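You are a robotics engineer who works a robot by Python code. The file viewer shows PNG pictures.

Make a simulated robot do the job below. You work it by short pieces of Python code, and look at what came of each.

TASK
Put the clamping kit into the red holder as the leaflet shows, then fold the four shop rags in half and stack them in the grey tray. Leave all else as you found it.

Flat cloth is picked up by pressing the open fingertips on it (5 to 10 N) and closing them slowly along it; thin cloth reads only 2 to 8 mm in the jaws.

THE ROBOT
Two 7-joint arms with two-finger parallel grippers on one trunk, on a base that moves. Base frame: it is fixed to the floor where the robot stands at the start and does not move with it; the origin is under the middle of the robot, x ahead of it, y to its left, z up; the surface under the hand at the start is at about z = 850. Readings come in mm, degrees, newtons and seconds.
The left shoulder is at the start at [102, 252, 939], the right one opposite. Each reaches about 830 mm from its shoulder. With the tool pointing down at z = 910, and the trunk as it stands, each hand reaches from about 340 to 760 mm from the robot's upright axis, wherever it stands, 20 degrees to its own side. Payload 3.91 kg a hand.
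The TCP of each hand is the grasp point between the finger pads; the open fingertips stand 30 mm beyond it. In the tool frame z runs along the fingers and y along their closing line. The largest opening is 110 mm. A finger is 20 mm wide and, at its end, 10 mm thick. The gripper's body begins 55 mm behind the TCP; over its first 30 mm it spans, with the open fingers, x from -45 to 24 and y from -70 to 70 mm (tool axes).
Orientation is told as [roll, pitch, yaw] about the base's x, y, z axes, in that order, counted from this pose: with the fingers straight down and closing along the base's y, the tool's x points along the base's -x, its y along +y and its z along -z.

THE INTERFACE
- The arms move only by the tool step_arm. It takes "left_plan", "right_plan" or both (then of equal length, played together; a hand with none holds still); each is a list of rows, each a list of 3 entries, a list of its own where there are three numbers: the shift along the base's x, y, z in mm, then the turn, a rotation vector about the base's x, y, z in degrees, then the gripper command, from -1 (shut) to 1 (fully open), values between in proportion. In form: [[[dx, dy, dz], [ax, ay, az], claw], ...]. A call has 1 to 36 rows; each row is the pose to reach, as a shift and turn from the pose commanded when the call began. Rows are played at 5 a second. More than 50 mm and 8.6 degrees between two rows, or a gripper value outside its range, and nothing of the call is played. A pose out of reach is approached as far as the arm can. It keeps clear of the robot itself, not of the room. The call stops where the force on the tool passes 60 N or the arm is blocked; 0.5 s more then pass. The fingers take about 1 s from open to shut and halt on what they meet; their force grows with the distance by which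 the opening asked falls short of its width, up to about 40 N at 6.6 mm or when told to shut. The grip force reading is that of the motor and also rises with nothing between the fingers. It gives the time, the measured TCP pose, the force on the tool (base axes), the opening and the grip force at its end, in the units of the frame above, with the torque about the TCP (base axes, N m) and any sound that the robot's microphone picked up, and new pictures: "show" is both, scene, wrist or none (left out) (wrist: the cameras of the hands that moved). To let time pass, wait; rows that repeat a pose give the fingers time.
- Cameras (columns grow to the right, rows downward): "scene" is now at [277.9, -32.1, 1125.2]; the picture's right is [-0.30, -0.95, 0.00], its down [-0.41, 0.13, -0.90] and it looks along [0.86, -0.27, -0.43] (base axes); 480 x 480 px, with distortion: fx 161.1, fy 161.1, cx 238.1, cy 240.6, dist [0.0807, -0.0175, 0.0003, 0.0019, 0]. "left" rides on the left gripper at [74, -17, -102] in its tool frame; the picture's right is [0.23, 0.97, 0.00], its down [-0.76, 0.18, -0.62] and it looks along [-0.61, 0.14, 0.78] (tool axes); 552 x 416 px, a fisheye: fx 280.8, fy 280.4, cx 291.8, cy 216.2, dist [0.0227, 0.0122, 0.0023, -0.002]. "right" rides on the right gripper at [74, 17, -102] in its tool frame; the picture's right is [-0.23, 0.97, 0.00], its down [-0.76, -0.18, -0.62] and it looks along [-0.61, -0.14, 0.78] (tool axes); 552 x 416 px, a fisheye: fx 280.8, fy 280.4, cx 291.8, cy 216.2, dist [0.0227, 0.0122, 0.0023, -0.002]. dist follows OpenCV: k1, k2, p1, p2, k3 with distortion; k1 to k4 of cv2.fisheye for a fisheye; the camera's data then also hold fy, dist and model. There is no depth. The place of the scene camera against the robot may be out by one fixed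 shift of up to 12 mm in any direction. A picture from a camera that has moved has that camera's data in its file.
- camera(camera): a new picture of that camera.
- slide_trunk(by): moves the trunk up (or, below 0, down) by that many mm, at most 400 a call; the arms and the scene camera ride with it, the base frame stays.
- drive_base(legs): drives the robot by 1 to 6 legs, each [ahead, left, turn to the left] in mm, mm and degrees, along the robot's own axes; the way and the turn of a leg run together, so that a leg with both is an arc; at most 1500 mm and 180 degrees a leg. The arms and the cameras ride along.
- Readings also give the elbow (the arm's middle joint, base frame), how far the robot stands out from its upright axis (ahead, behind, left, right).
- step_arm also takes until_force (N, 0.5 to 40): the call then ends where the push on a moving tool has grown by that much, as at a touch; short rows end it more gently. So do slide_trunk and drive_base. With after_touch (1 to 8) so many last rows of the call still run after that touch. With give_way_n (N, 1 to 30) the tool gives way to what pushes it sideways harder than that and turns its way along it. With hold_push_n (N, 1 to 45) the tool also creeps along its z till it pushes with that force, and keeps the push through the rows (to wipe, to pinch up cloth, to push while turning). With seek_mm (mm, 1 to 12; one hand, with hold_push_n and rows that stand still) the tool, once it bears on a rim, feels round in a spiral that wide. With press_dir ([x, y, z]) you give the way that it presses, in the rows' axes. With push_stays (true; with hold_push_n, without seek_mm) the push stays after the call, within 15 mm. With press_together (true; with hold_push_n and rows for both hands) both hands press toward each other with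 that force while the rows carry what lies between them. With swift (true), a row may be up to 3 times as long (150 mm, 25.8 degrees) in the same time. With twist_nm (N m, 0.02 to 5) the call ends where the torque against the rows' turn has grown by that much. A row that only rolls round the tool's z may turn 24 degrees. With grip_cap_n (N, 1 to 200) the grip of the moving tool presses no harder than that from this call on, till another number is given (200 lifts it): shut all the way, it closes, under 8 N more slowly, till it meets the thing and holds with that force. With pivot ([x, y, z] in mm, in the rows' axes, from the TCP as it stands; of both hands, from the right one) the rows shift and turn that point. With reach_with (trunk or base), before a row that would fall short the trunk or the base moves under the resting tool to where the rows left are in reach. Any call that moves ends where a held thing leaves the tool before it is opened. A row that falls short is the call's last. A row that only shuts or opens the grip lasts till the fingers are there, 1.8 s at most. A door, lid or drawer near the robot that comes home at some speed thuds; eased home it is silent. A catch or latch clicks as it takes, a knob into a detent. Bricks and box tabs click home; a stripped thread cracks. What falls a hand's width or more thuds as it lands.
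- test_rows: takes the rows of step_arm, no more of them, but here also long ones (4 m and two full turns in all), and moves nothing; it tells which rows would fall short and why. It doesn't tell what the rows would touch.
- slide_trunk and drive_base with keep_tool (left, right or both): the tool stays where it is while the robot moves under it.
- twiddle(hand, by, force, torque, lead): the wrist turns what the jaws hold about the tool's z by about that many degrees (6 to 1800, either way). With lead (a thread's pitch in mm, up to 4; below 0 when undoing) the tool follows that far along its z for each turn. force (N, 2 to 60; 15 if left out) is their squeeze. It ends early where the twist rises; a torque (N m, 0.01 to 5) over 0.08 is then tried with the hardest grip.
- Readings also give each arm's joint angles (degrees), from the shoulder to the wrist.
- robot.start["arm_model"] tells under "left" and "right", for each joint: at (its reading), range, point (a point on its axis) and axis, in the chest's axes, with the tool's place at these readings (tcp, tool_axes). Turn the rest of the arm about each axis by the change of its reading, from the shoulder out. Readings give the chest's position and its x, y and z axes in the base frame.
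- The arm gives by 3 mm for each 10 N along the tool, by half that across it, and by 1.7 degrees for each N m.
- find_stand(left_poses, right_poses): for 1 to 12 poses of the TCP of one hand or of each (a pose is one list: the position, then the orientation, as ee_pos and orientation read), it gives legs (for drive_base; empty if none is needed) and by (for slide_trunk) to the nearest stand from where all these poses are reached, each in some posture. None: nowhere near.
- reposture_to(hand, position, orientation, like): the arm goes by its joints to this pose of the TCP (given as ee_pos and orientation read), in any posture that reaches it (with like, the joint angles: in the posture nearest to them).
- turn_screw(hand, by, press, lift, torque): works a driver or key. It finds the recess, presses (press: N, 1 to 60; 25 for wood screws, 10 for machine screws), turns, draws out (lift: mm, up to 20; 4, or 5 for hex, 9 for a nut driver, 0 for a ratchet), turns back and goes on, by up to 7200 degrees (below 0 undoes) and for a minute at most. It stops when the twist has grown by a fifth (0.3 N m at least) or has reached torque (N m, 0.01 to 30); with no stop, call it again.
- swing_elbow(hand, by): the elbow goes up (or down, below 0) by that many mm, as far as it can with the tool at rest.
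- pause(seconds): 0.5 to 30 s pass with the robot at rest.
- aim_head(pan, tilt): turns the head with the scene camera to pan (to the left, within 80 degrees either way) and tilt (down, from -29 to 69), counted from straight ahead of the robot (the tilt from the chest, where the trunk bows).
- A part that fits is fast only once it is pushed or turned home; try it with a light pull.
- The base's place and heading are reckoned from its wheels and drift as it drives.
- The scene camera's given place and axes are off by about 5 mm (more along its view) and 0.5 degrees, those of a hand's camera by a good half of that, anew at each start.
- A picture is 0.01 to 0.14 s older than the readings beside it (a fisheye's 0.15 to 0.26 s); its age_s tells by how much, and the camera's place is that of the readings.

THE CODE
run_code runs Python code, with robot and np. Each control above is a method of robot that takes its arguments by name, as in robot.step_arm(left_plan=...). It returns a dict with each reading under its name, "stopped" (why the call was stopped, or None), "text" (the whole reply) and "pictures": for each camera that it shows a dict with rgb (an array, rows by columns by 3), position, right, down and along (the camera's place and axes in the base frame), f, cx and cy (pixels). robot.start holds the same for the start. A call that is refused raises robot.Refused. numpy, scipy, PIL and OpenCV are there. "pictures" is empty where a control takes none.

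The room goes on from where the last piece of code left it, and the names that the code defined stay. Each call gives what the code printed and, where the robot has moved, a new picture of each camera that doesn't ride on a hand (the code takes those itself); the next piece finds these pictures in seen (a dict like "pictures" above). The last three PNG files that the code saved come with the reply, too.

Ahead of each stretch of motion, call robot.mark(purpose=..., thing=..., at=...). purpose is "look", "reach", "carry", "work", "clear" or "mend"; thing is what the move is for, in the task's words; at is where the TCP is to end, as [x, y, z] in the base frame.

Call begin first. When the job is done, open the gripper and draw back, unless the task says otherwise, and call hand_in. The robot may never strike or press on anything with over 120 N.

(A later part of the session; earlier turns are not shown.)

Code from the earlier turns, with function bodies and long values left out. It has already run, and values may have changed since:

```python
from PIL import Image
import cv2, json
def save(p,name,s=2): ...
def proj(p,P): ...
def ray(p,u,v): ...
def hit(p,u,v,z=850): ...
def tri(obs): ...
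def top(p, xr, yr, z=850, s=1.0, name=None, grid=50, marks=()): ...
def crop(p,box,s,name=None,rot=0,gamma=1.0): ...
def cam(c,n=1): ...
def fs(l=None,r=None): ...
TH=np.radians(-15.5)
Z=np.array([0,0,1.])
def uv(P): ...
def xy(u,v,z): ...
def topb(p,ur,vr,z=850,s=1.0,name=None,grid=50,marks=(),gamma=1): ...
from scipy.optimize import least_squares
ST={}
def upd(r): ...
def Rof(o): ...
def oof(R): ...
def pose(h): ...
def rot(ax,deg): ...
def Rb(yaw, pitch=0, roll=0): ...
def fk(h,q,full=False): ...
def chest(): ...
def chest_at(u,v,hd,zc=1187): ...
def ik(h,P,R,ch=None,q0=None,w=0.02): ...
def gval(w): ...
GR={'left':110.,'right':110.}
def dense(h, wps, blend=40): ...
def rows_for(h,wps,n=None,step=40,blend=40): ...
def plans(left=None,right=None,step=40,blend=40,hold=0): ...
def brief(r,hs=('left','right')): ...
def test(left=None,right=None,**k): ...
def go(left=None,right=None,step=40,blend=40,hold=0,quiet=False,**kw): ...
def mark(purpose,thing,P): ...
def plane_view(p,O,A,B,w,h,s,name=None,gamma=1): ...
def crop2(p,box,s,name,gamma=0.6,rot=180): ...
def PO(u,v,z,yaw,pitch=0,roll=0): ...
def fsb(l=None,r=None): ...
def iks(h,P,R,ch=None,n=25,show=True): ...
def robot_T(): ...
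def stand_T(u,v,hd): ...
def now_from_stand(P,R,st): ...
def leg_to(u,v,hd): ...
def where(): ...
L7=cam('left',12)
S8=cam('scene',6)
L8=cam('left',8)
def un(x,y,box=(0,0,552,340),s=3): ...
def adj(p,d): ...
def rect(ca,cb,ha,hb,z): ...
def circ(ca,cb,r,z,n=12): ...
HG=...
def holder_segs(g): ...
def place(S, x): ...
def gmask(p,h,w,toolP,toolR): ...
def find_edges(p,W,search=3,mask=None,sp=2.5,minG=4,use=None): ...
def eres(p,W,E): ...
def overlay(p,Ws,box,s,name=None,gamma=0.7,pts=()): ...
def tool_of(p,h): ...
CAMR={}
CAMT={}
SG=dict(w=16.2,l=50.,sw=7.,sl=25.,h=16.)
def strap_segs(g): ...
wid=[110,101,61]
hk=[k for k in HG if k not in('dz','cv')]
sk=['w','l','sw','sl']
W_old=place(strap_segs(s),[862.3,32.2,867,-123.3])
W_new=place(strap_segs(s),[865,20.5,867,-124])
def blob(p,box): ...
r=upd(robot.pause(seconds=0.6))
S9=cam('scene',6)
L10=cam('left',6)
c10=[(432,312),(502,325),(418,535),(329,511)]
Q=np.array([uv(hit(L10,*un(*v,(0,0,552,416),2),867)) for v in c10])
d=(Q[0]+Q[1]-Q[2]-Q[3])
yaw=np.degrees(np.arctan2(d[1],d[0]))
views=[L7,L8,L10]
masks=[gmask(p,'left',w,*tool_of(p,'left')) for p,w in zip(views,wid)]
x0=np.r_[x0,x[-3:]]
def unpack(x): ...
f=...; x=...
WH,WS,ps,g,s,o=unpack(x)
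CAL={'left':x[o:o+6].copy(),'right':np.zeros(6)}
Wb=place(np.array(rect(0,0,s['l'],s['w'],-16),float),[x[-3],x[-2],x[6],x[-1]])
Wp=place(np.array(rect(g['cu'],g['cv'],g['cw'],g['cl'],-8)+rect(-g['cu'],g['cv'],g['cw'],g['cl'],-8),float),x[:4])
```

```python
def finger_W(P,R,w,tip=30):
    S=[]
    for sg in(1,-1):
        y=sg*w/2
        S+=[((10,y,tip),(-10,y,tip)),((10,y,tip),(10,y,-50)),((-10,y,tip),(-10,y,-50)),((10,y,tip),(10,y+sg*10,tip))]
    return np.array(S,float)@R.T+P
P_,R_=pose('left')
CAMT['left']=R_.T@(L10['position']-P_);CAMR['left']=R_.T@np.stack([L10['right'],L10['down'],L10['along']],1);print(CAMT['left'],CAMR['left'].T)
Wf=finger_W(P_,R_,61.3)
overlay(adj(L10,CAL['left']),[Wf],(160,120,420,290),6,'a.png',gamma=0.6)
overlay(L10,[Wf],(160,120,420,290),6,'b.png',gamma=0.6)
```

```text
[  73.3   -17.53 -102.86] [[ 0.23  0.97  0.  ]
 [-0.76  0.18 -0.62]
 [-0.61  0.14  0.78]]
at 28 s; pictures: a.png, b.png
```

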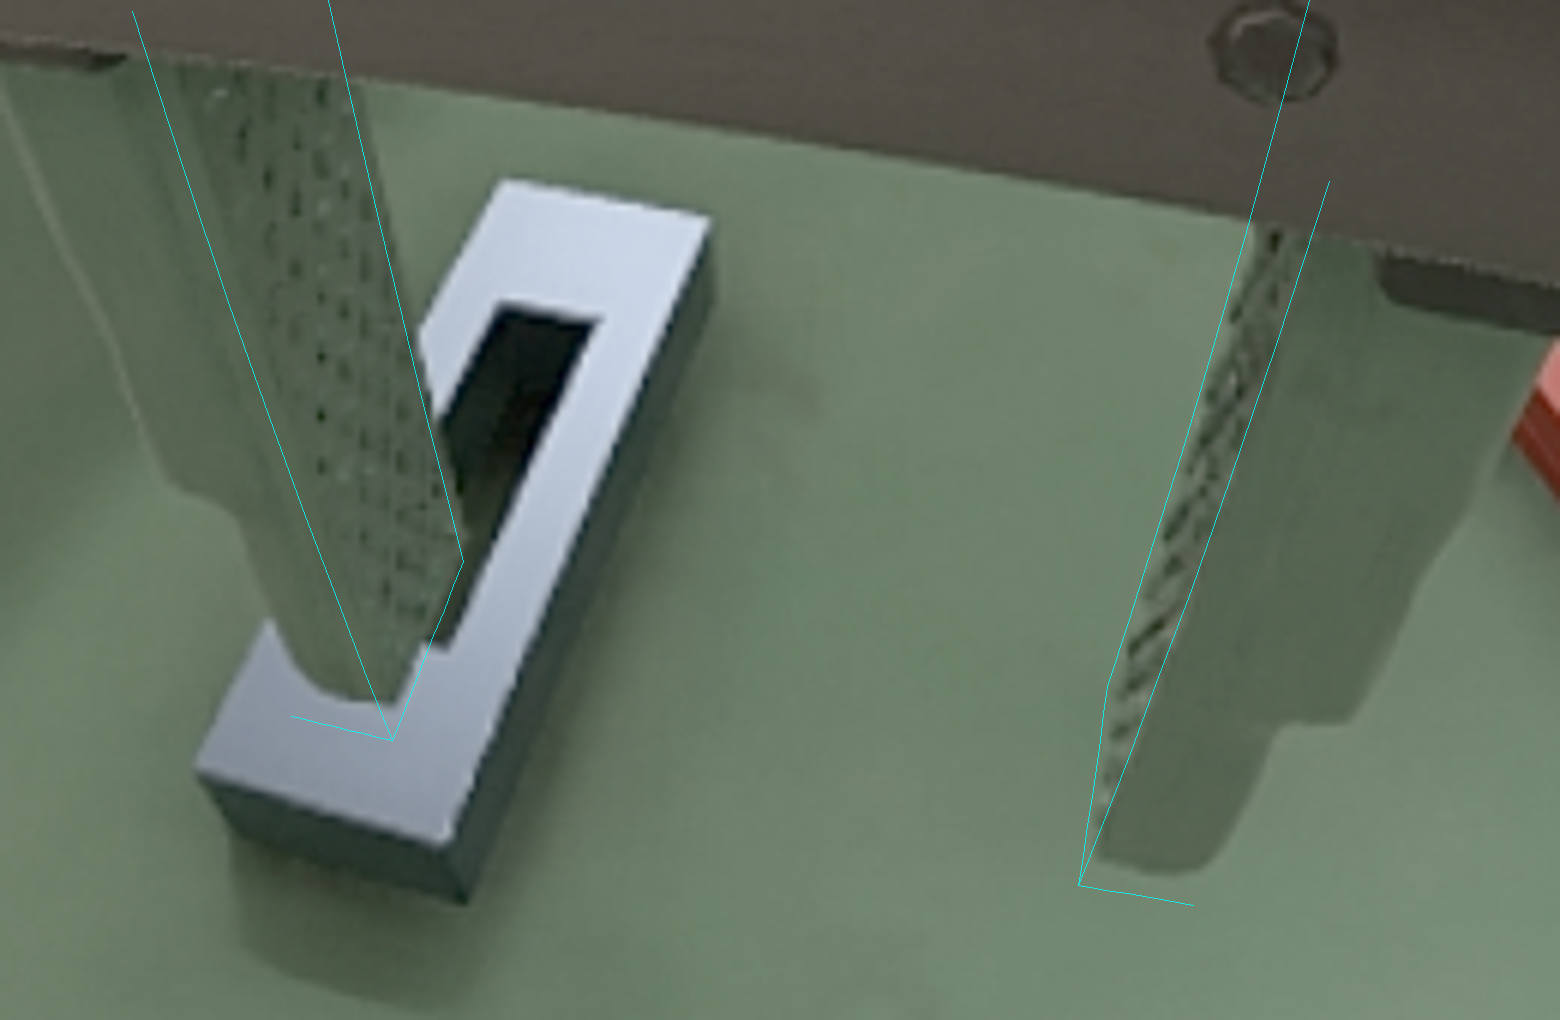

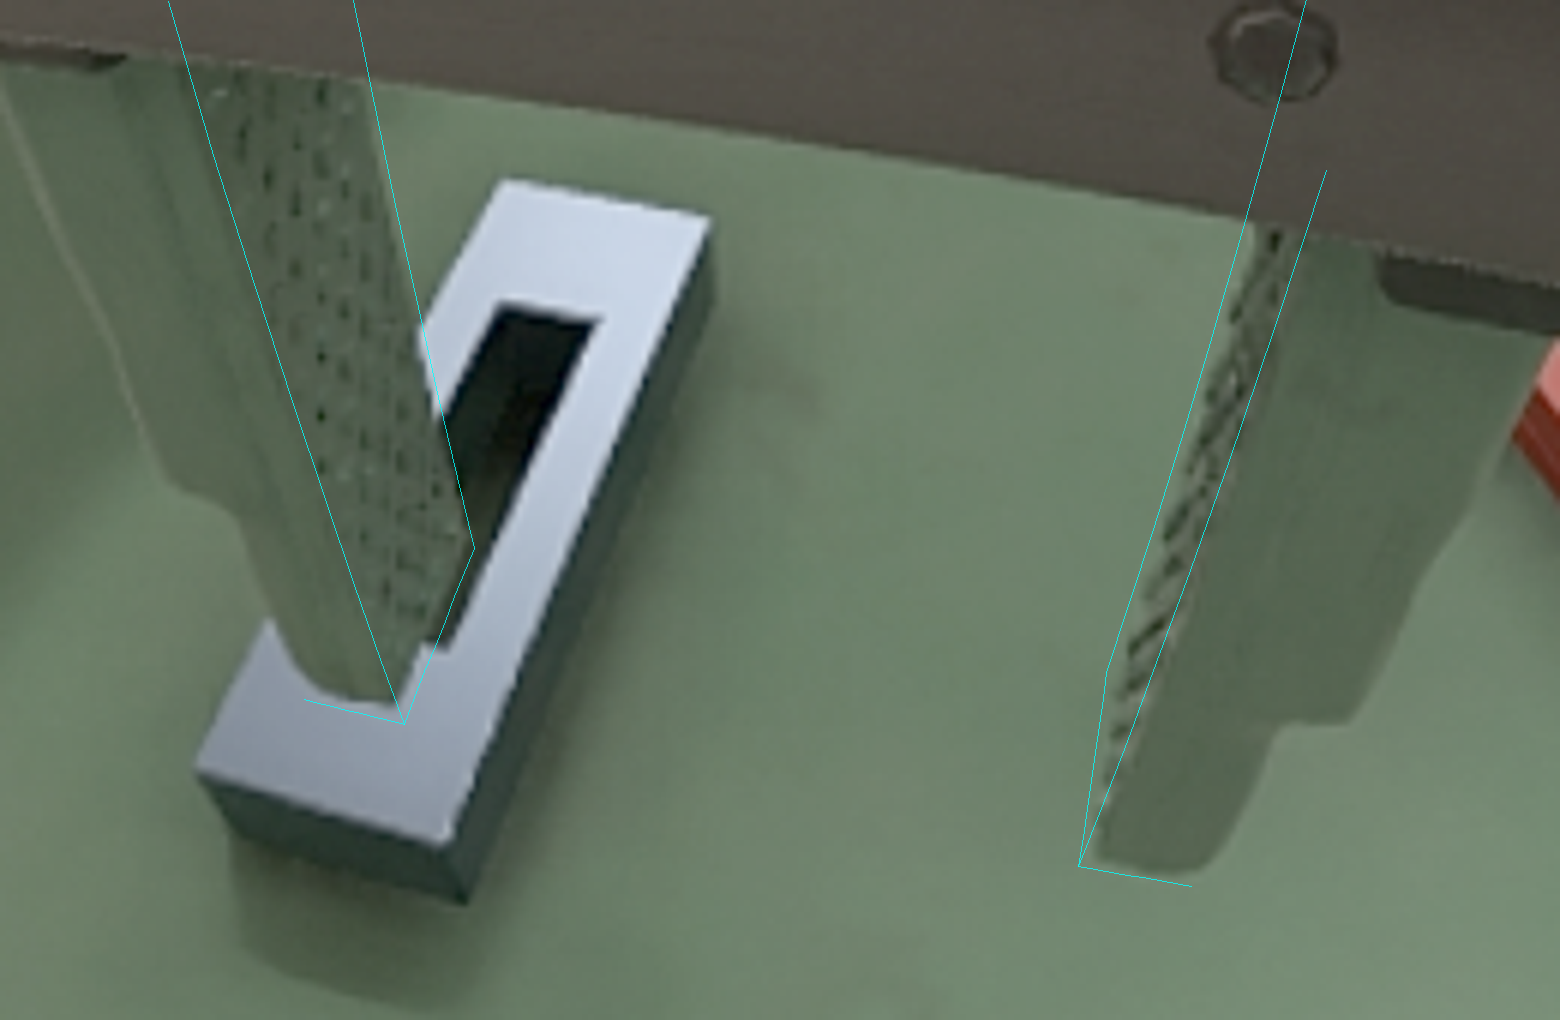

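```python
def toolcam(h,p): 
    q=dict(p); q['position']=CAMT[h].copy(); q['right'],q['down'],q['along']=CAMR[h].T; return q
tc=toolcam('left',L10); bb=(160,120,420,290)
def gfeat(d,e):
    tx,ins,y1,y2,zs,xb,zb,yb=e; c=adj(tc,d)
    pts=[((tx,30.65+ins,30),un(394,703,bb,6)),((-tx,30.65+ins,30),un(464,538,bb,6)),((tx,-30.65-ins,30),un(1098,858,bb,6)),
         ((tx,50.65+ins,30),un(497,476)),((-tx,50.65+ins,30),un(535,405)),((tx,-50.65-ins,30),un(1059,598)),
         ((xb,y2,zs),un(247,89)),((xb,y1,zs),un(416,97)),((xb,-y1,zs),un(1033,175)),((xb,-y2,zs),un(1297,233)),
         ((xb,yb,zb),un(228,151)),((xb,-yb,zb),un(1350,327))]
    return (proj(c,np.array([a for a,b in pts]))-np.array([b for a,b in pts])).ravel()
e0=np.array([10,0,30,60,-65,24,-55,70.]);es=np.array([1,.7,50,50,50,1.5,2,2])
o_=least_squares(lambda y:np.r_[gfeat(y[:6],y[6:])/0.6,y[:6]/np.array([3,3,5,.3,.3,.3]),(y[6:]-e0)/es],np.r_[np.zeros(6),e0])
print(o_.x,gfeat(o_.x[:6],o_.x[6:]),np.sqrt(np.diag(np.linalg.inv(o_.jac.T@o_.jac)))[:6]); print('tool frame',CAMR['left']@o_.x[:3])
x2=np.r_[x,o_.x[6:]]
def f2(y):
    xx=y[:-8]; r=f(xx); n=len(r); return np.r_[r,gfeat(xx[o:o+6],y[-8:])/0.6,(y[-8:]-e0)/es]
o2=least_squares(f2,x2,max_nfev=30); y=o2.x
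print(y[:8],y[-11:-8]);print(y[o:-11].reshape(-1,6),y[-8:]);print(gfeat(y[o:o+6],y[-8:]))
```

```text
[ -2.07  -1.24  -0.18  -0.18   0.86  -0.25   9.28   1.56  26.21  47.78 -64.62  22.27 -56.1   56.79] [ 0.11  0.03  0.52 -0.74  0.11  0.41 -0.1  -0.43  0.01  1.22  0.89  0.02 -1.   -0.5  -0.18 -0.27 -0.18  0.25 -0.7   0.42  1.03 -0.17  0.27 -0.17] [0.46 0.76 1.38 0.27 0.17 0.09]
tool frame [ 0.59 -2.26  0.63]
[ 679.22   -1.21  865.47   -0.45  862.95   35.31  868.45 -122.35] [ 877.21  -29.6  -126.47]
[[-2.02 -0.6   0.71  0.1   0.84 -0.19]
 [ 0.12  2.47  0.16 -0.3  -0.14  0.03]
 [-0.35 -0.7  -0.37  0.17  0.15  0.01]
 [-0.9  -1.    1.    0.18 -0.07  0.  ]] [  9.21   1.35  25.96  47.33 -64.4   21.89 -55.91  56.32]
[ 0.01 -0.04  0.49 -0.76  0.17  0.43 -0.02 -0.48  0.17  1.22  0.79  0.03 -0.95 -0.49 -0.24 -0.26 -0.22  0.24 -0.67  0.42  1.09 -0.19  0.3  -0.16]
at 28 s; pictures: none, as the robot has not moved
```

```python
CAL['left']=y[o:o+6].copy()
HG=dict(cu=28.1,cw=17.,cv=100.,cl=51.,sw=13.5,sl=27.,s1=10.,s2=-38.,hw=56.,plR=-63.,plL=164.5,bz=21.8,bL=-110.,bR=-195.,hu=26.,h1=-130.,h2=-175.,hr=6.55,dz=8.)
SG=dict(w=16.,l=50.,sw=7.1,sl=26.9,h=16.)
HS=holder_segs(HG); SS=strap_segs(SG); HX=y[:4].copy()
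def hcam(h,n=4):
    p=cam(h,n); P,R=tool_of(p,h); q=adj(p,CAL[h]); q['toolP'],q['toolR']=P,R; q['w']=ST[h+'_grip_width']; q['h']=h
    q['mask']=gmask(q,h,q['w'],P,R); return q
def fit(p,S,x0,sig=None,searches=(5,3,2,1.5),mask=None,use=None,ret=False,minG=4):
    x0=np.array(x0,float); x=x0.copy(); sig=np.array(sig if sig is not None else [30,30,5,10,1,1][:len(x0)],float)
    m=p.get('mask') if mask is None else mask
    for se in searches:
        E=find_edges(p,place(S,x),se,m,use=use,minG=minG); c=se/4
        def f(x):
            r=eres(p,place(S,x),E); return np.r_[np.sign(r)*np.sqrt(np.log1p((r/c)**2))*0.7,(x-x0)/sig]
        x=least_squares(f,x,max_nfev=20).x
    r=eres(p,place(S,x),E)
    print('  fit',x,'n',len(r),'inl',int((np.abs(r)<0.5).sum()),'med',round(float(np.median(np.abs(r))),2))
    return x
L10c=hcam('left',6)
xs=fit(L10c,SS,[877,-30,868,-126.5]); xh=fit(L10c,HS,HX)
Rg=Rb(xs[3]); Pg=xy(xs[0],xs[1],xs[2]-7.5+30)
print(uv(Pg),ik('left',Pg,Rg))
mark('reach','first strap clamp',Pg)
go(left=[(Pg+[0,0,38],Rg,56),(Pg,Rg,56)],step=25,blend=25,hold=2)
L11=hcam('left'); xs2=fit(L11,SS,xs)
Pt,Rt=pose('left'); print('strap in tool',Rt.T@(xy(*xs2[:3])-Pt),xs2[3]-(oof(Rt)[2]-np.degrees(TH)))
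overlay(L11,[place(SS,xs2)],(100,40,460,320),4,'a.png')
```

```text
fit [ 878.    -29.84  871.5  -126.38] n 111 inl 111 med 0.06
  fit [679.87  -2.57 867.06  -0.59] n 313 inl 303 med 0.09
[878.   -29.84 894.  ] (array([ 95.2 ,  44.15, -74.72,  56.32,  78.12, -85.95, -69.48]), np.float64(0.005158839167323936), np.float64(0.0016759529004615303), array([ 717.53,   19.38, 1111.76]))
t 30.3 stopped: None
  left uvz [878.53 -30.22 893.7 ] ori [-0.1, 0.0, -141.6] F [0.1  0.03 0.  ] w 55.3 gf 0.1 q [96.1, 44.2, -76.0, 56.2, 79.0, -85.7, -69.2] elb [ 686.88  209.17 1113.2 ]
  > left joints allow a turn about the tool's z of: [100.0, -240.0]
  fit [ 878.85  -29.46  871.95 -126.38] n 272 inl 232 med 0.23
strap in tool [ 0.8  -0.15 21.75] -0.2835338184864753
at 30 s; pictures: scene, a.png
```

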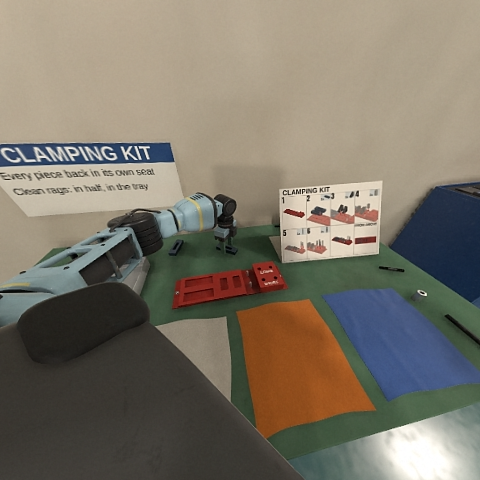

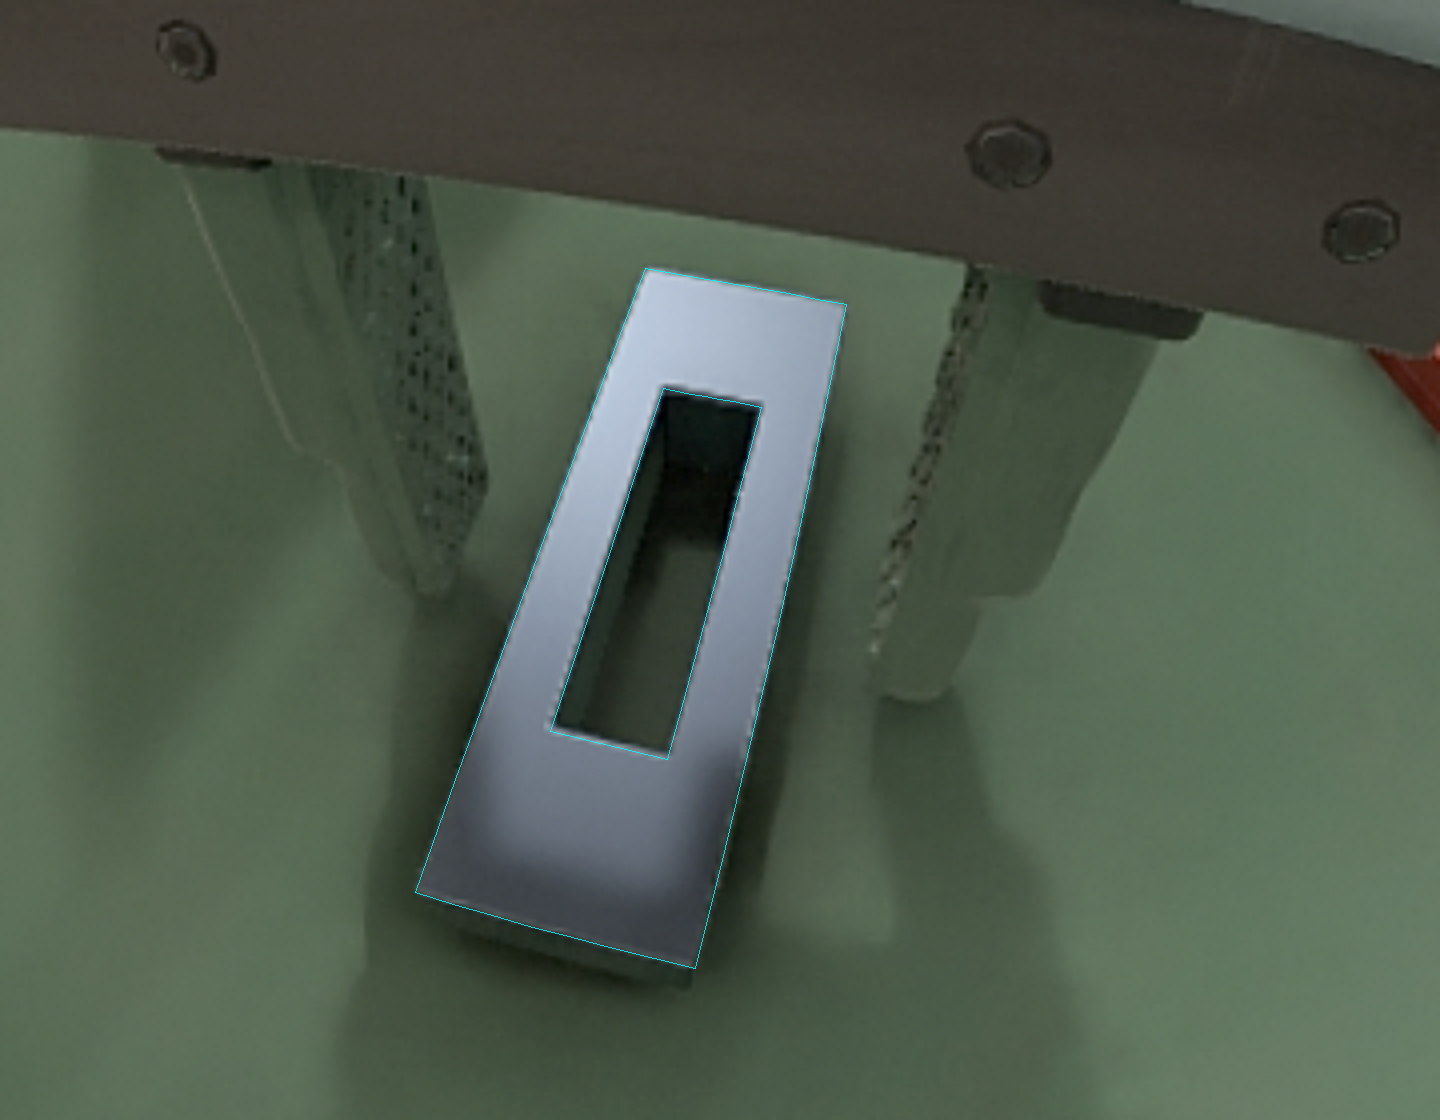

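```python
def grip(h,w,n=1,quiet=False,**kw):
    r=upd(robot.step_arm(**{h+'_plan':[[[0,0,0],[0,0,0],gval(w)]]*n},**kw)); GR[h]=w
    if not quiet: brief(r,[h])
    return r
def hpt(a,b,z,x=None):
    x=HX if x is None else x; return place(np.array([[a,b,z]],float),x)[0]
r=grip('left',0)
if 27<r['left_grip_width']<34:
    Pt,Rt=pose('left')
    HX=np.array([679.5,-2,866.5,-0.6])
    Rp=Rb(-90+HX[3]); Pp=hpt(HG['cu'],HG['cv'],0)+[0,0,12+16-8+30]
    mark('carry','first strap clamp',Pp-[0,0,20])
    go(left=[(Pt+[0,0,45],Rt,0),(Pp+[0,0,18],Rp,0),(Pp,Rp,0)],step=35,blend=30,hold=2)
    L12=hcam('left'); Pt,Rt=pose('left')
    xs=fit(L12,SS,[*uv(Pt+Rt@[0.8,0,21.75]),-90.6,0,0],sig=[5,5,5,5,3,3]); xh=fit(L12,HS,HX)
    overlay(L12,[place(SS,xs),place(HS,xh)],(60,20,500,320),3,'a.png')
```

```text
t 31.1 stopped: None
  left uvz [878.53 -30.22 893.7 ] ori [-0.1, 0.0, -141.6] F [ 0.33 -0.43  0.2 ] w 31.6 gf 39.6 q [96.1, 44.2, -76.0, 56.1, 79.0, -85.8, -69.2] elb [ 686.88  209.17 1113.2 ]
  > left joints allow a turn about the tool's z of: [100.0, -240.0]
t 33.6 stopped: None
  left uvz [708.15  98.43 916.2 ] ori [-0.2, 0.3, -106.3] F [ 0.14  0.25 -3.1 ] w 31.6 gf 39.9 q [87.0, 78.0, -74.4, 117.7, 81.2, -84.3, -5.5] elb [ 654.17  399.34 1143.1 ]
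  > left joints allow a turn about the tool's z of: [160.0, -170.0]
  fit [707.29 100.24 896.47 -91.02  -0.98   1.38] n 204 inl 176 med 0.19
  fit [679.52   0.4  866.24  -0.09] n 368 inl 304 med 0.17
at 34 s; pictures: scene, a.png
```

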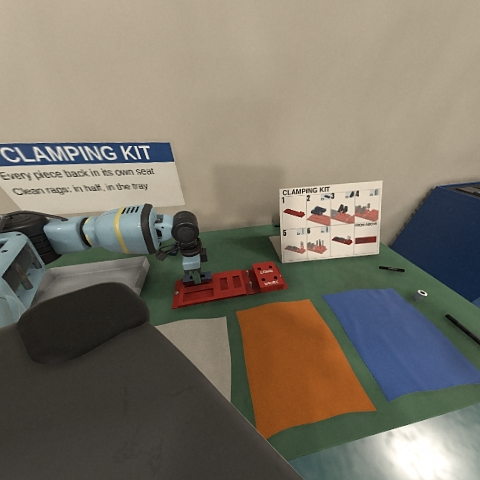

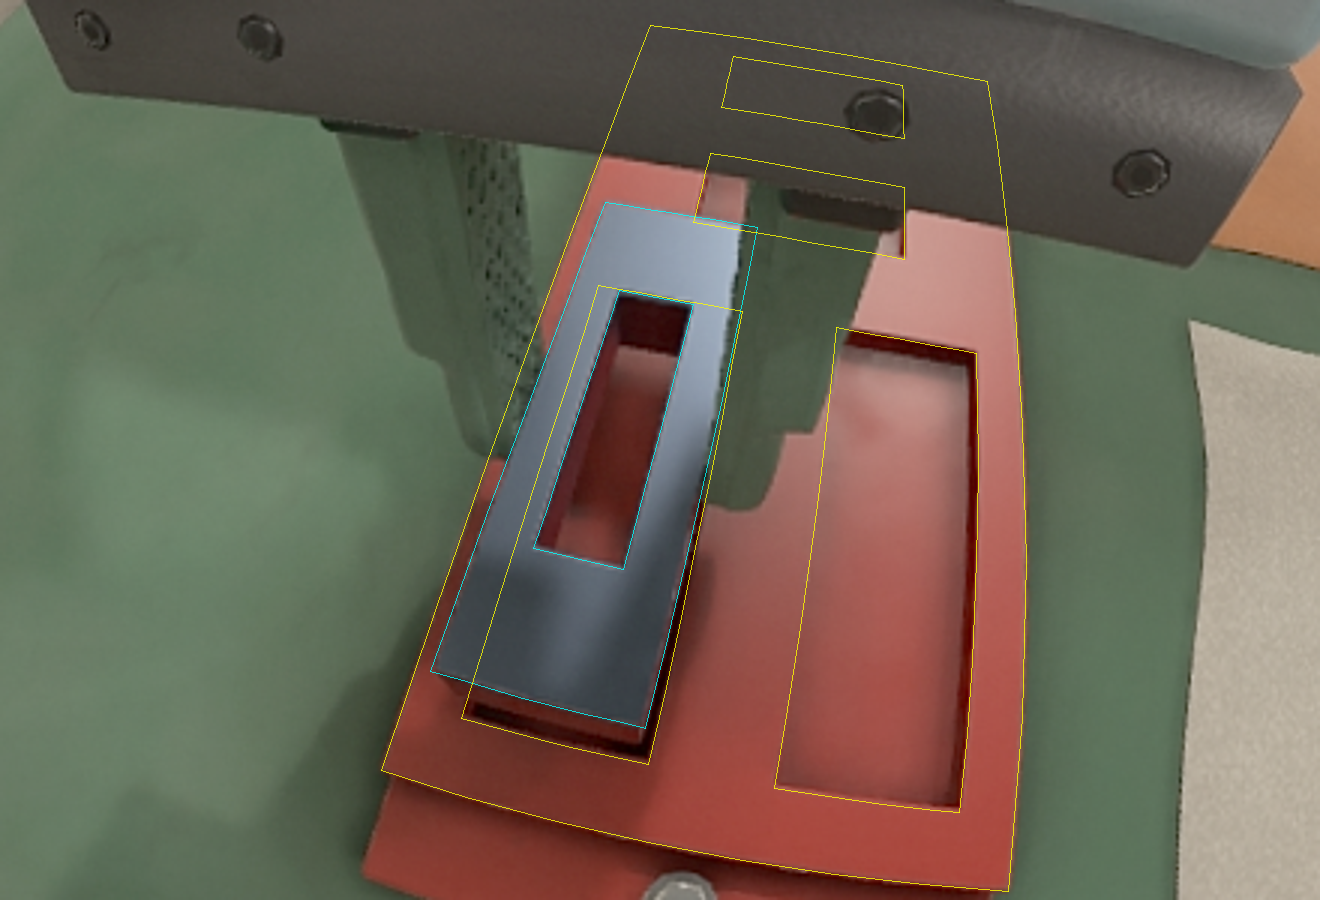

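```python
L12=hcam('left',10)
xh=fit(L12,HS,[*xh[:4],0,0],sig=[5,5,5,5,1,1])
xs_a=fit(L12,SS,[*xs[:4],0,0],sig=[5,5,5,5,3,3]); xs_b=fit(L12,SS,xs[:4],sig=[5,5,5,5])
E=find_edges(L12,place(HS,xh),3,L12['mask']); r_=eres(L12,place(HS,xh),E)
for i in range(20):
    m=E[:,0]==i
    if m.sum()>3: print(i,HS[i].mean(0),m.sum(),np.median(r_[m]).round(2),end=' | ')
A=overlay(L12,[place(SS,xs_a),place(HS,xh)],(160,20,390,130),6,gamma=0.6);B=overlay(L12,[],(160,20,390,130),6,gamma=0.6)
I=Image.new('RGB',(1380,1320));I.paste(A,(0,0));I.paste(B,(0,660));I.save('a.png')
```

```text
fit [679.36   0.4  865.48  -0.18   0.37   0.1 ] n 375 inl 310 med 0.14
  fit [707.29 100.25 896.47 -91.02  -1.01   1.38] n 204 inl 174 med 0.19
  fit [707.43  99.87 895.23 -91.22] n 195 inl 156 med 0.3
1 [28.1 49.   0. ] 12 -0.21 | 2 [ 11.1 100.    0. ] 29 0.09 | 3 [ 28.1 151.    0. ] 25 -1.08 | 4 [-11.1 100.    0. ] 34 -0.06 | 5 [-28.1  49.    0. ] 8 1.15 | 6 [-45.1 100.    0. ] 61 -0.09 | 7 [-28.1 151.    0. ] 25 -1.35 | 16 [56.   50.75  0.  ] 41 0.0 | 18 [-56.    50.75   0.  ] 68 0.04 | 19 [  0.  164.5   0. ] 85 0.12 |
at 34 s; pictures: a.png
```

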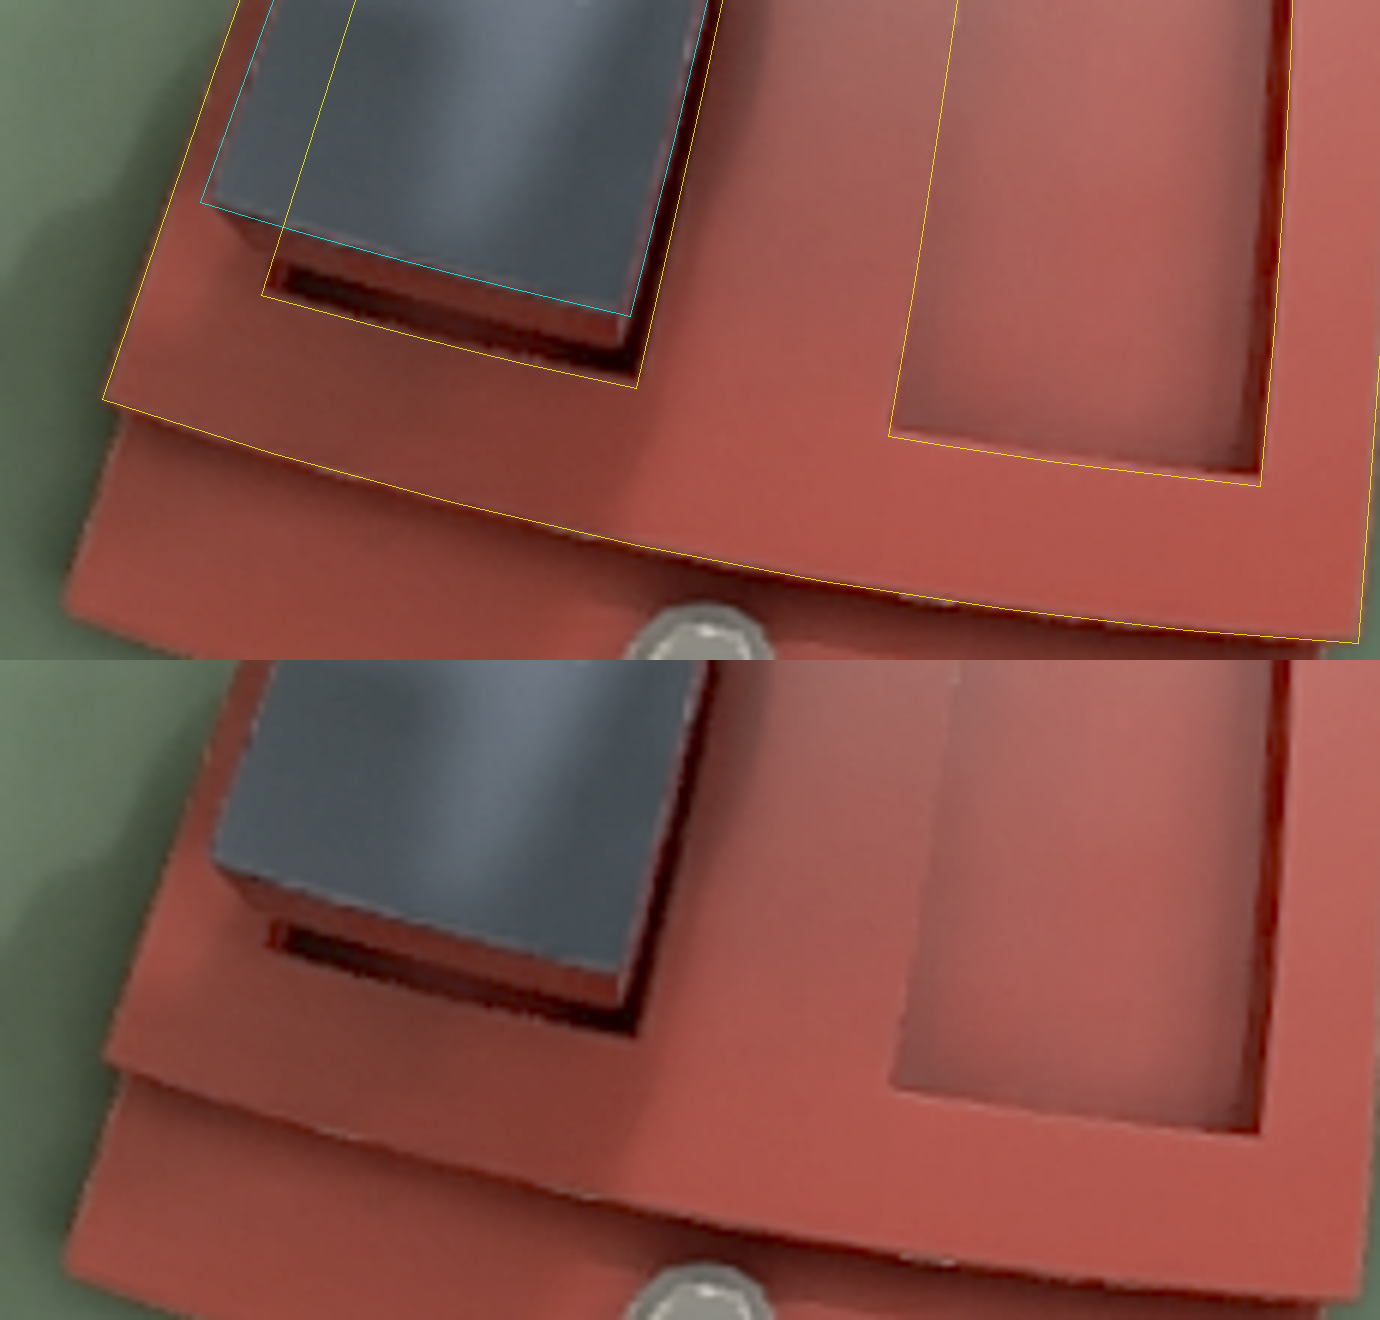

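```python
HG['plL']=165.;HS=holder_segs(HG)
xh=fit(L12,HS,xh[:4]); HX=xh.copy()
xs=(xs_a[:4]+xs_b)/2
Pt,Rt=pose('left'); tgt=hpt(HG['cu'],HG['cv'],0); d=tgt-xy(*xs[:3]); d[2]=0; dy=xh[3]-90-xs[3]; print(uv(d),dy)
Rn=rot(Z,dy)@Rt
r=go(left=[(Pt+d+[0,0,-7],Rn,0),(Pt+d+[0,0,-26],Rn,0)],step=5,blend=3,until_force=7)
L13=hcam('left'); Pt2,_=pose('left'); print('sank',Pt[2]-Pt2[2])
xs3=fit(L13,SS,[*uv(xy(*xs[:3])+Pt2-Pt),xs[3]+dy]); xh3=fit(L13,HS,HX)
overlay(L13,[place(SS,xs3),place(HS,xh3)],(60,0,500,320),3,'a.png')
```

```text
fit [679.56  -0.16 866.29  -0.08] n 381 inl 341 med 0.15
[ 0.43 -0.25  0.  ] 1.0436526347732524
t 35.6 stopped: stopped in row 7 (left hand): the force on the tool changed by as much as was asked; the commanded pose now lies on the row's line, as far along as the tool got
  left uvz [708.83  97.47 898.7 ] ori [0.2, 0.5, -105.5] F [-0.37  0.21 -2.  ] w 31.6 gf 39.7 q [85.0, 77.2, -75.2, 116.9, 78.9, -82.4, -4.3] elb [ 654.82  396.62 1137.1 ]
  > left joints allow a turn about the tool's z of: [160.0, -170.0]
  > stopped in row 7 (left hand): the force on the tool changed by as much as was asked; the commanded pose now lies on the row's line, as far along as the tool got
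sank 17.5
  fit [708.3   98.94 877.19 -90.32] n 196 inl 152 med 0.3
  fit [680.48  -0.28 866.5    0.07] n 384 inl 348 med 0.15
at 36 s; pictures: scene, a.png
```

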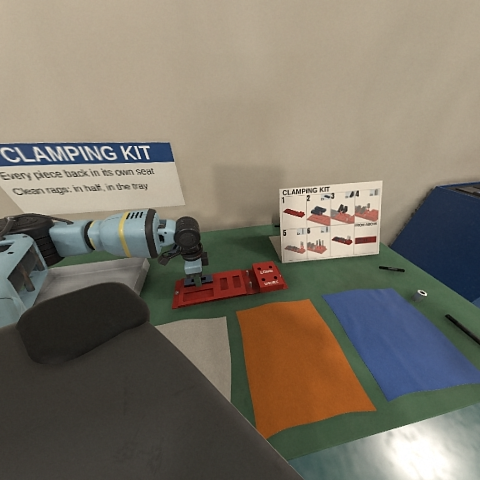

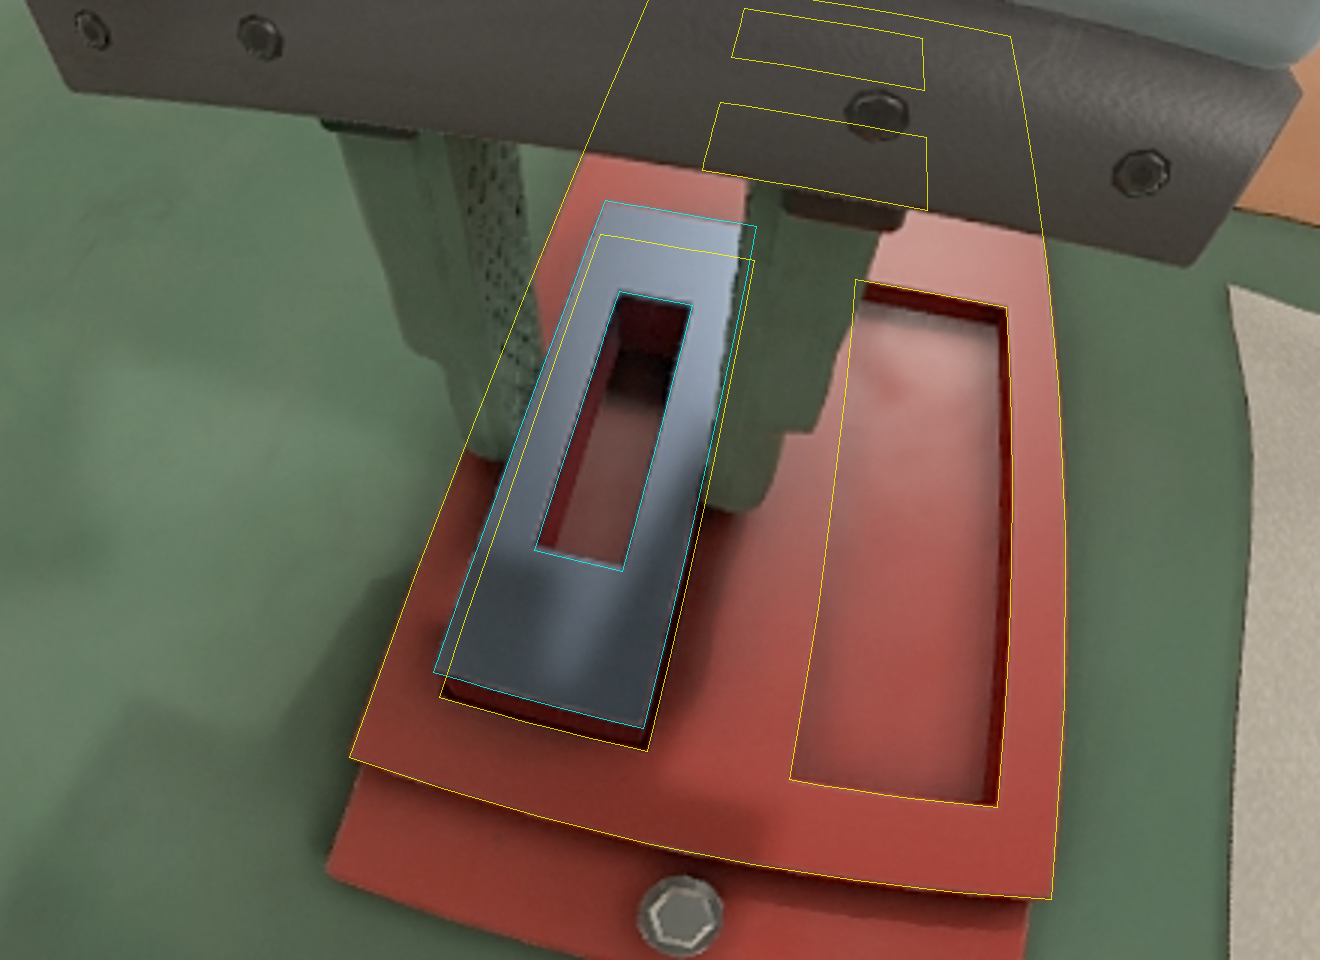

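```python
L7c=adj(L7,CAL['left']); L7c.pop('_g',None)
xs=fit(L7c,SS,[938,203,868,-15],sig=[30,30,2,10],searches=(8,5,3,2),mask=masks[0])
Pt,Rt=pose('left')
mark('clear','first strap clamp',Pt+[0,0,40])
grip('left',43,quiet=True)
L14=hcam('left')
Rg=Rb(xs[3]); Pg=xy(xs[0],xs[1],935); print(ik('left',Pg,Rg),ik('left',Pg-[0,0,42],Rg))
mark('reach','second strap clamp',Pg-[0,0,42])
go(left=[(Pt+[0,0,55],Rt,43),(xy(830,160,965),Rb(-50),56),(Pg,Rg,56)],step=40,blend=35,hold=3)
L15=hcam('left'); xs=fit(L15,SS,xs,searches=(8,5,3,2))
overlay(L15,[place(SS,xs)],(0,0,552,320),3,'a.png')
xs3=fit(L14,SS,xs3); xh3=fit(L14,HS,HX)
```

```text
fit [934.74 205.62 866.94 -15.9 ] n 94 inl 86 med 0.07
(array([ 91.95,  71.45, -69.86,  63.06,  84.02, -87.63,  20.65]), np.float64(0.007310476370594327), np.float64(0.0032004601756882626), array([ 743.43,  171.68, 1140.79])) (array([ 87.76,  70.  , -71.07,  60.85,  84.94, -82.12,  19.88]), np.float64(0.007940514125960288), np.float64(0.003137858585110091), array([ 742.2 ,  166.53, 1127.67]))
t 39.8 stopped: None
  left uvz [933.88 205.75 935.  ] ori [-0.4, 0.2, -31.3] F [ 0.03 -0.1   0.2 ] w 54.6 gf 0.0 q [91.3, 71.5, -69.0, 63.0, 84.2, -87.9, 20.5] elb [ 669.99  364.4  1140.  ]
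  > left joints allow a turn about the tool's z of: [190.0, -150.0]
  fit [937.47 200.35 870.97 -15.5 ] n 222 inl 171 med 0.26
  fit [708.56  99.11 876.63 -90.17] n 268 inl 244 med 0.2
  fit [680.08  -0.02 866.41  -0.04] n 421 inl 378 med 0.17
at 40 s; pictures: scene, a.png
```

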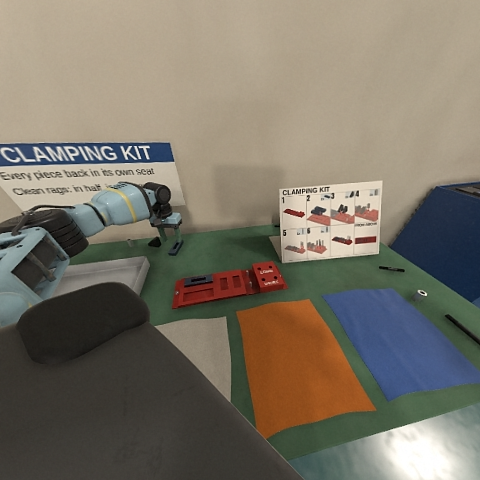

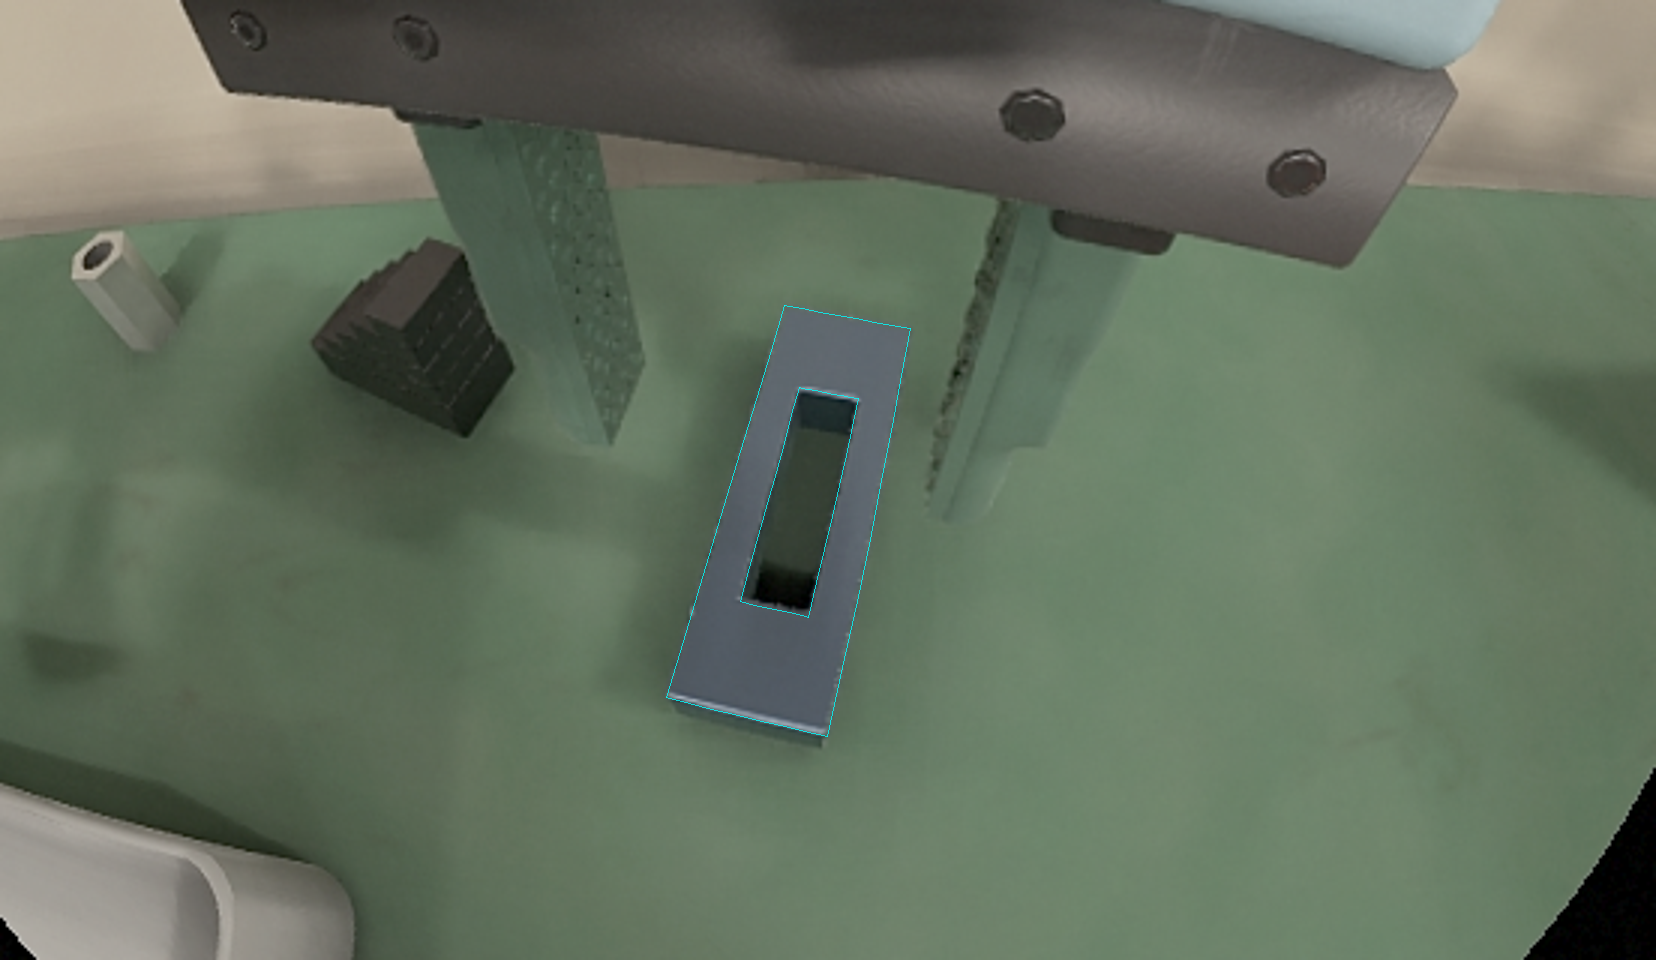

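```python
Rg=Rb(xs[3]); Pg=xy(xs[0],xs[1],xs[2]+22.3)
go(left=[(Pg+[0,0,20],Rg,54),(Pg,Rg,54)],step=20,blend=15,hold=2)
L16=hcam('left'); xs2=fit(L16,SS,xs)
Pt,Rt=pose('left'); it_=Rt.T@(xy(*xs2[:3])-Pt); print('strap in tool',it_,xs2[3]-(oof(Rt)[2]-np.degrees(TH)))
if abs(it_[0])<4 and abs(it_[1])<3 and abs(it_[2]-22)<2.5:
    r=grip('left',0)
    if 27<r['left_grip_width']<34:
        Pt,Rt=pose('left')
        Rp=Rb(-90+HX[3]+0.3); Pp=hpt(-HG['cu'],HG['cv'],0)+[0,0,50]-Rp@[it_[0],0,0]
        mark('carry','second strap clamp',Pp-[0,0,18])
        go(left=[(Pt+[0,0,65],Rt,0),(xy(790,140,965),Rb(-55),0),(Pp+[0,0,30],Rp,0),(Pp,Rp,0)],step=35,blend=30,hold=2)
        L17=hcam('left',8); Pt,Rt=pose('left')
        x0_=[*uv(Pt+Rt@[it_[0],0,it_[2]]),-90]
        xs_a=fit(L17,SS,x0_+[0,0],sig=[5,5,5,5,3,3]);xs_b=fit(L17,SS,x0_,sig=[5,5,5,5]); xh=fit(L17,HS,HX)
        xs1=fit(L17,SS,xs3)
        overlay(L17,[place(SS,xs_a),place(HS,xh),place(SS,xs1)],(60,0,500,320),3,'a.png')
```

```text
t 41.3 stopped: None
  left uvz [937.95 200.45 893.2 ] ori [0.1, -0.2, -30.7] F [ 0.14  0.25 -0.2 ] w 54.6 gf 0.0 q [87.2, 68.8, -69.3, 59.7, 83.6, -82.7, 20.4] elb [ 672.06  352.42 1124.9 ]
  > left joints allow a turn about the tool's z of: [190.0, -150.0]
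  fit [938.18 200.85 871.62 -15.47] n 238 inl 185 med 0.23
strap in tool [-0.05  0.42 21.58] -0.26529157373043866
t 42.1 stopped: None
  left uvz [938.   200.25 893.2 ] ori [0.1, -0.2, -30.7] F [-0.11 -0.34 -0.2 ] w 31.6 gf 40.2 q [87.2, 68.8, -69.3, 59.7, 83.7, -82.7, 20.3] elb [ 672.06  352.42 1124.9 ]
  > left joints allow a turn about the tool's z of: [190.0, -150.0]
t 46.3 stopped: None
  left uvz [651.27  99.98 915.9 ] ori [0.2, 0.2, -105.3] F [ 0.24  0.27 -3.5 ] w 31.6 gf 40.0 q [85.3, 79.3, -74.9, 129.0, 78.6, -84.3, 5.8] elb [ 651.31  405.92 1143.  ]
  > left joints allow a turn about the tool's z of: [170.0, -160.0]
  fit [650.56 100.16 896.58 -89.68  -2.07   2.24] n 189 inl 170 med 0.21
  fit [650.48  99.85 897.08 -89.98] n 175 inl 148 med 0.19
  fit [678.92   1.43 866.26  -0.14] n 282 inl 233 med 0.22
  fit [707.85 100.23 876.33 -90.53] n 142 inl 134 med 0.07
at 46 s; pictures: scene, a.png
```

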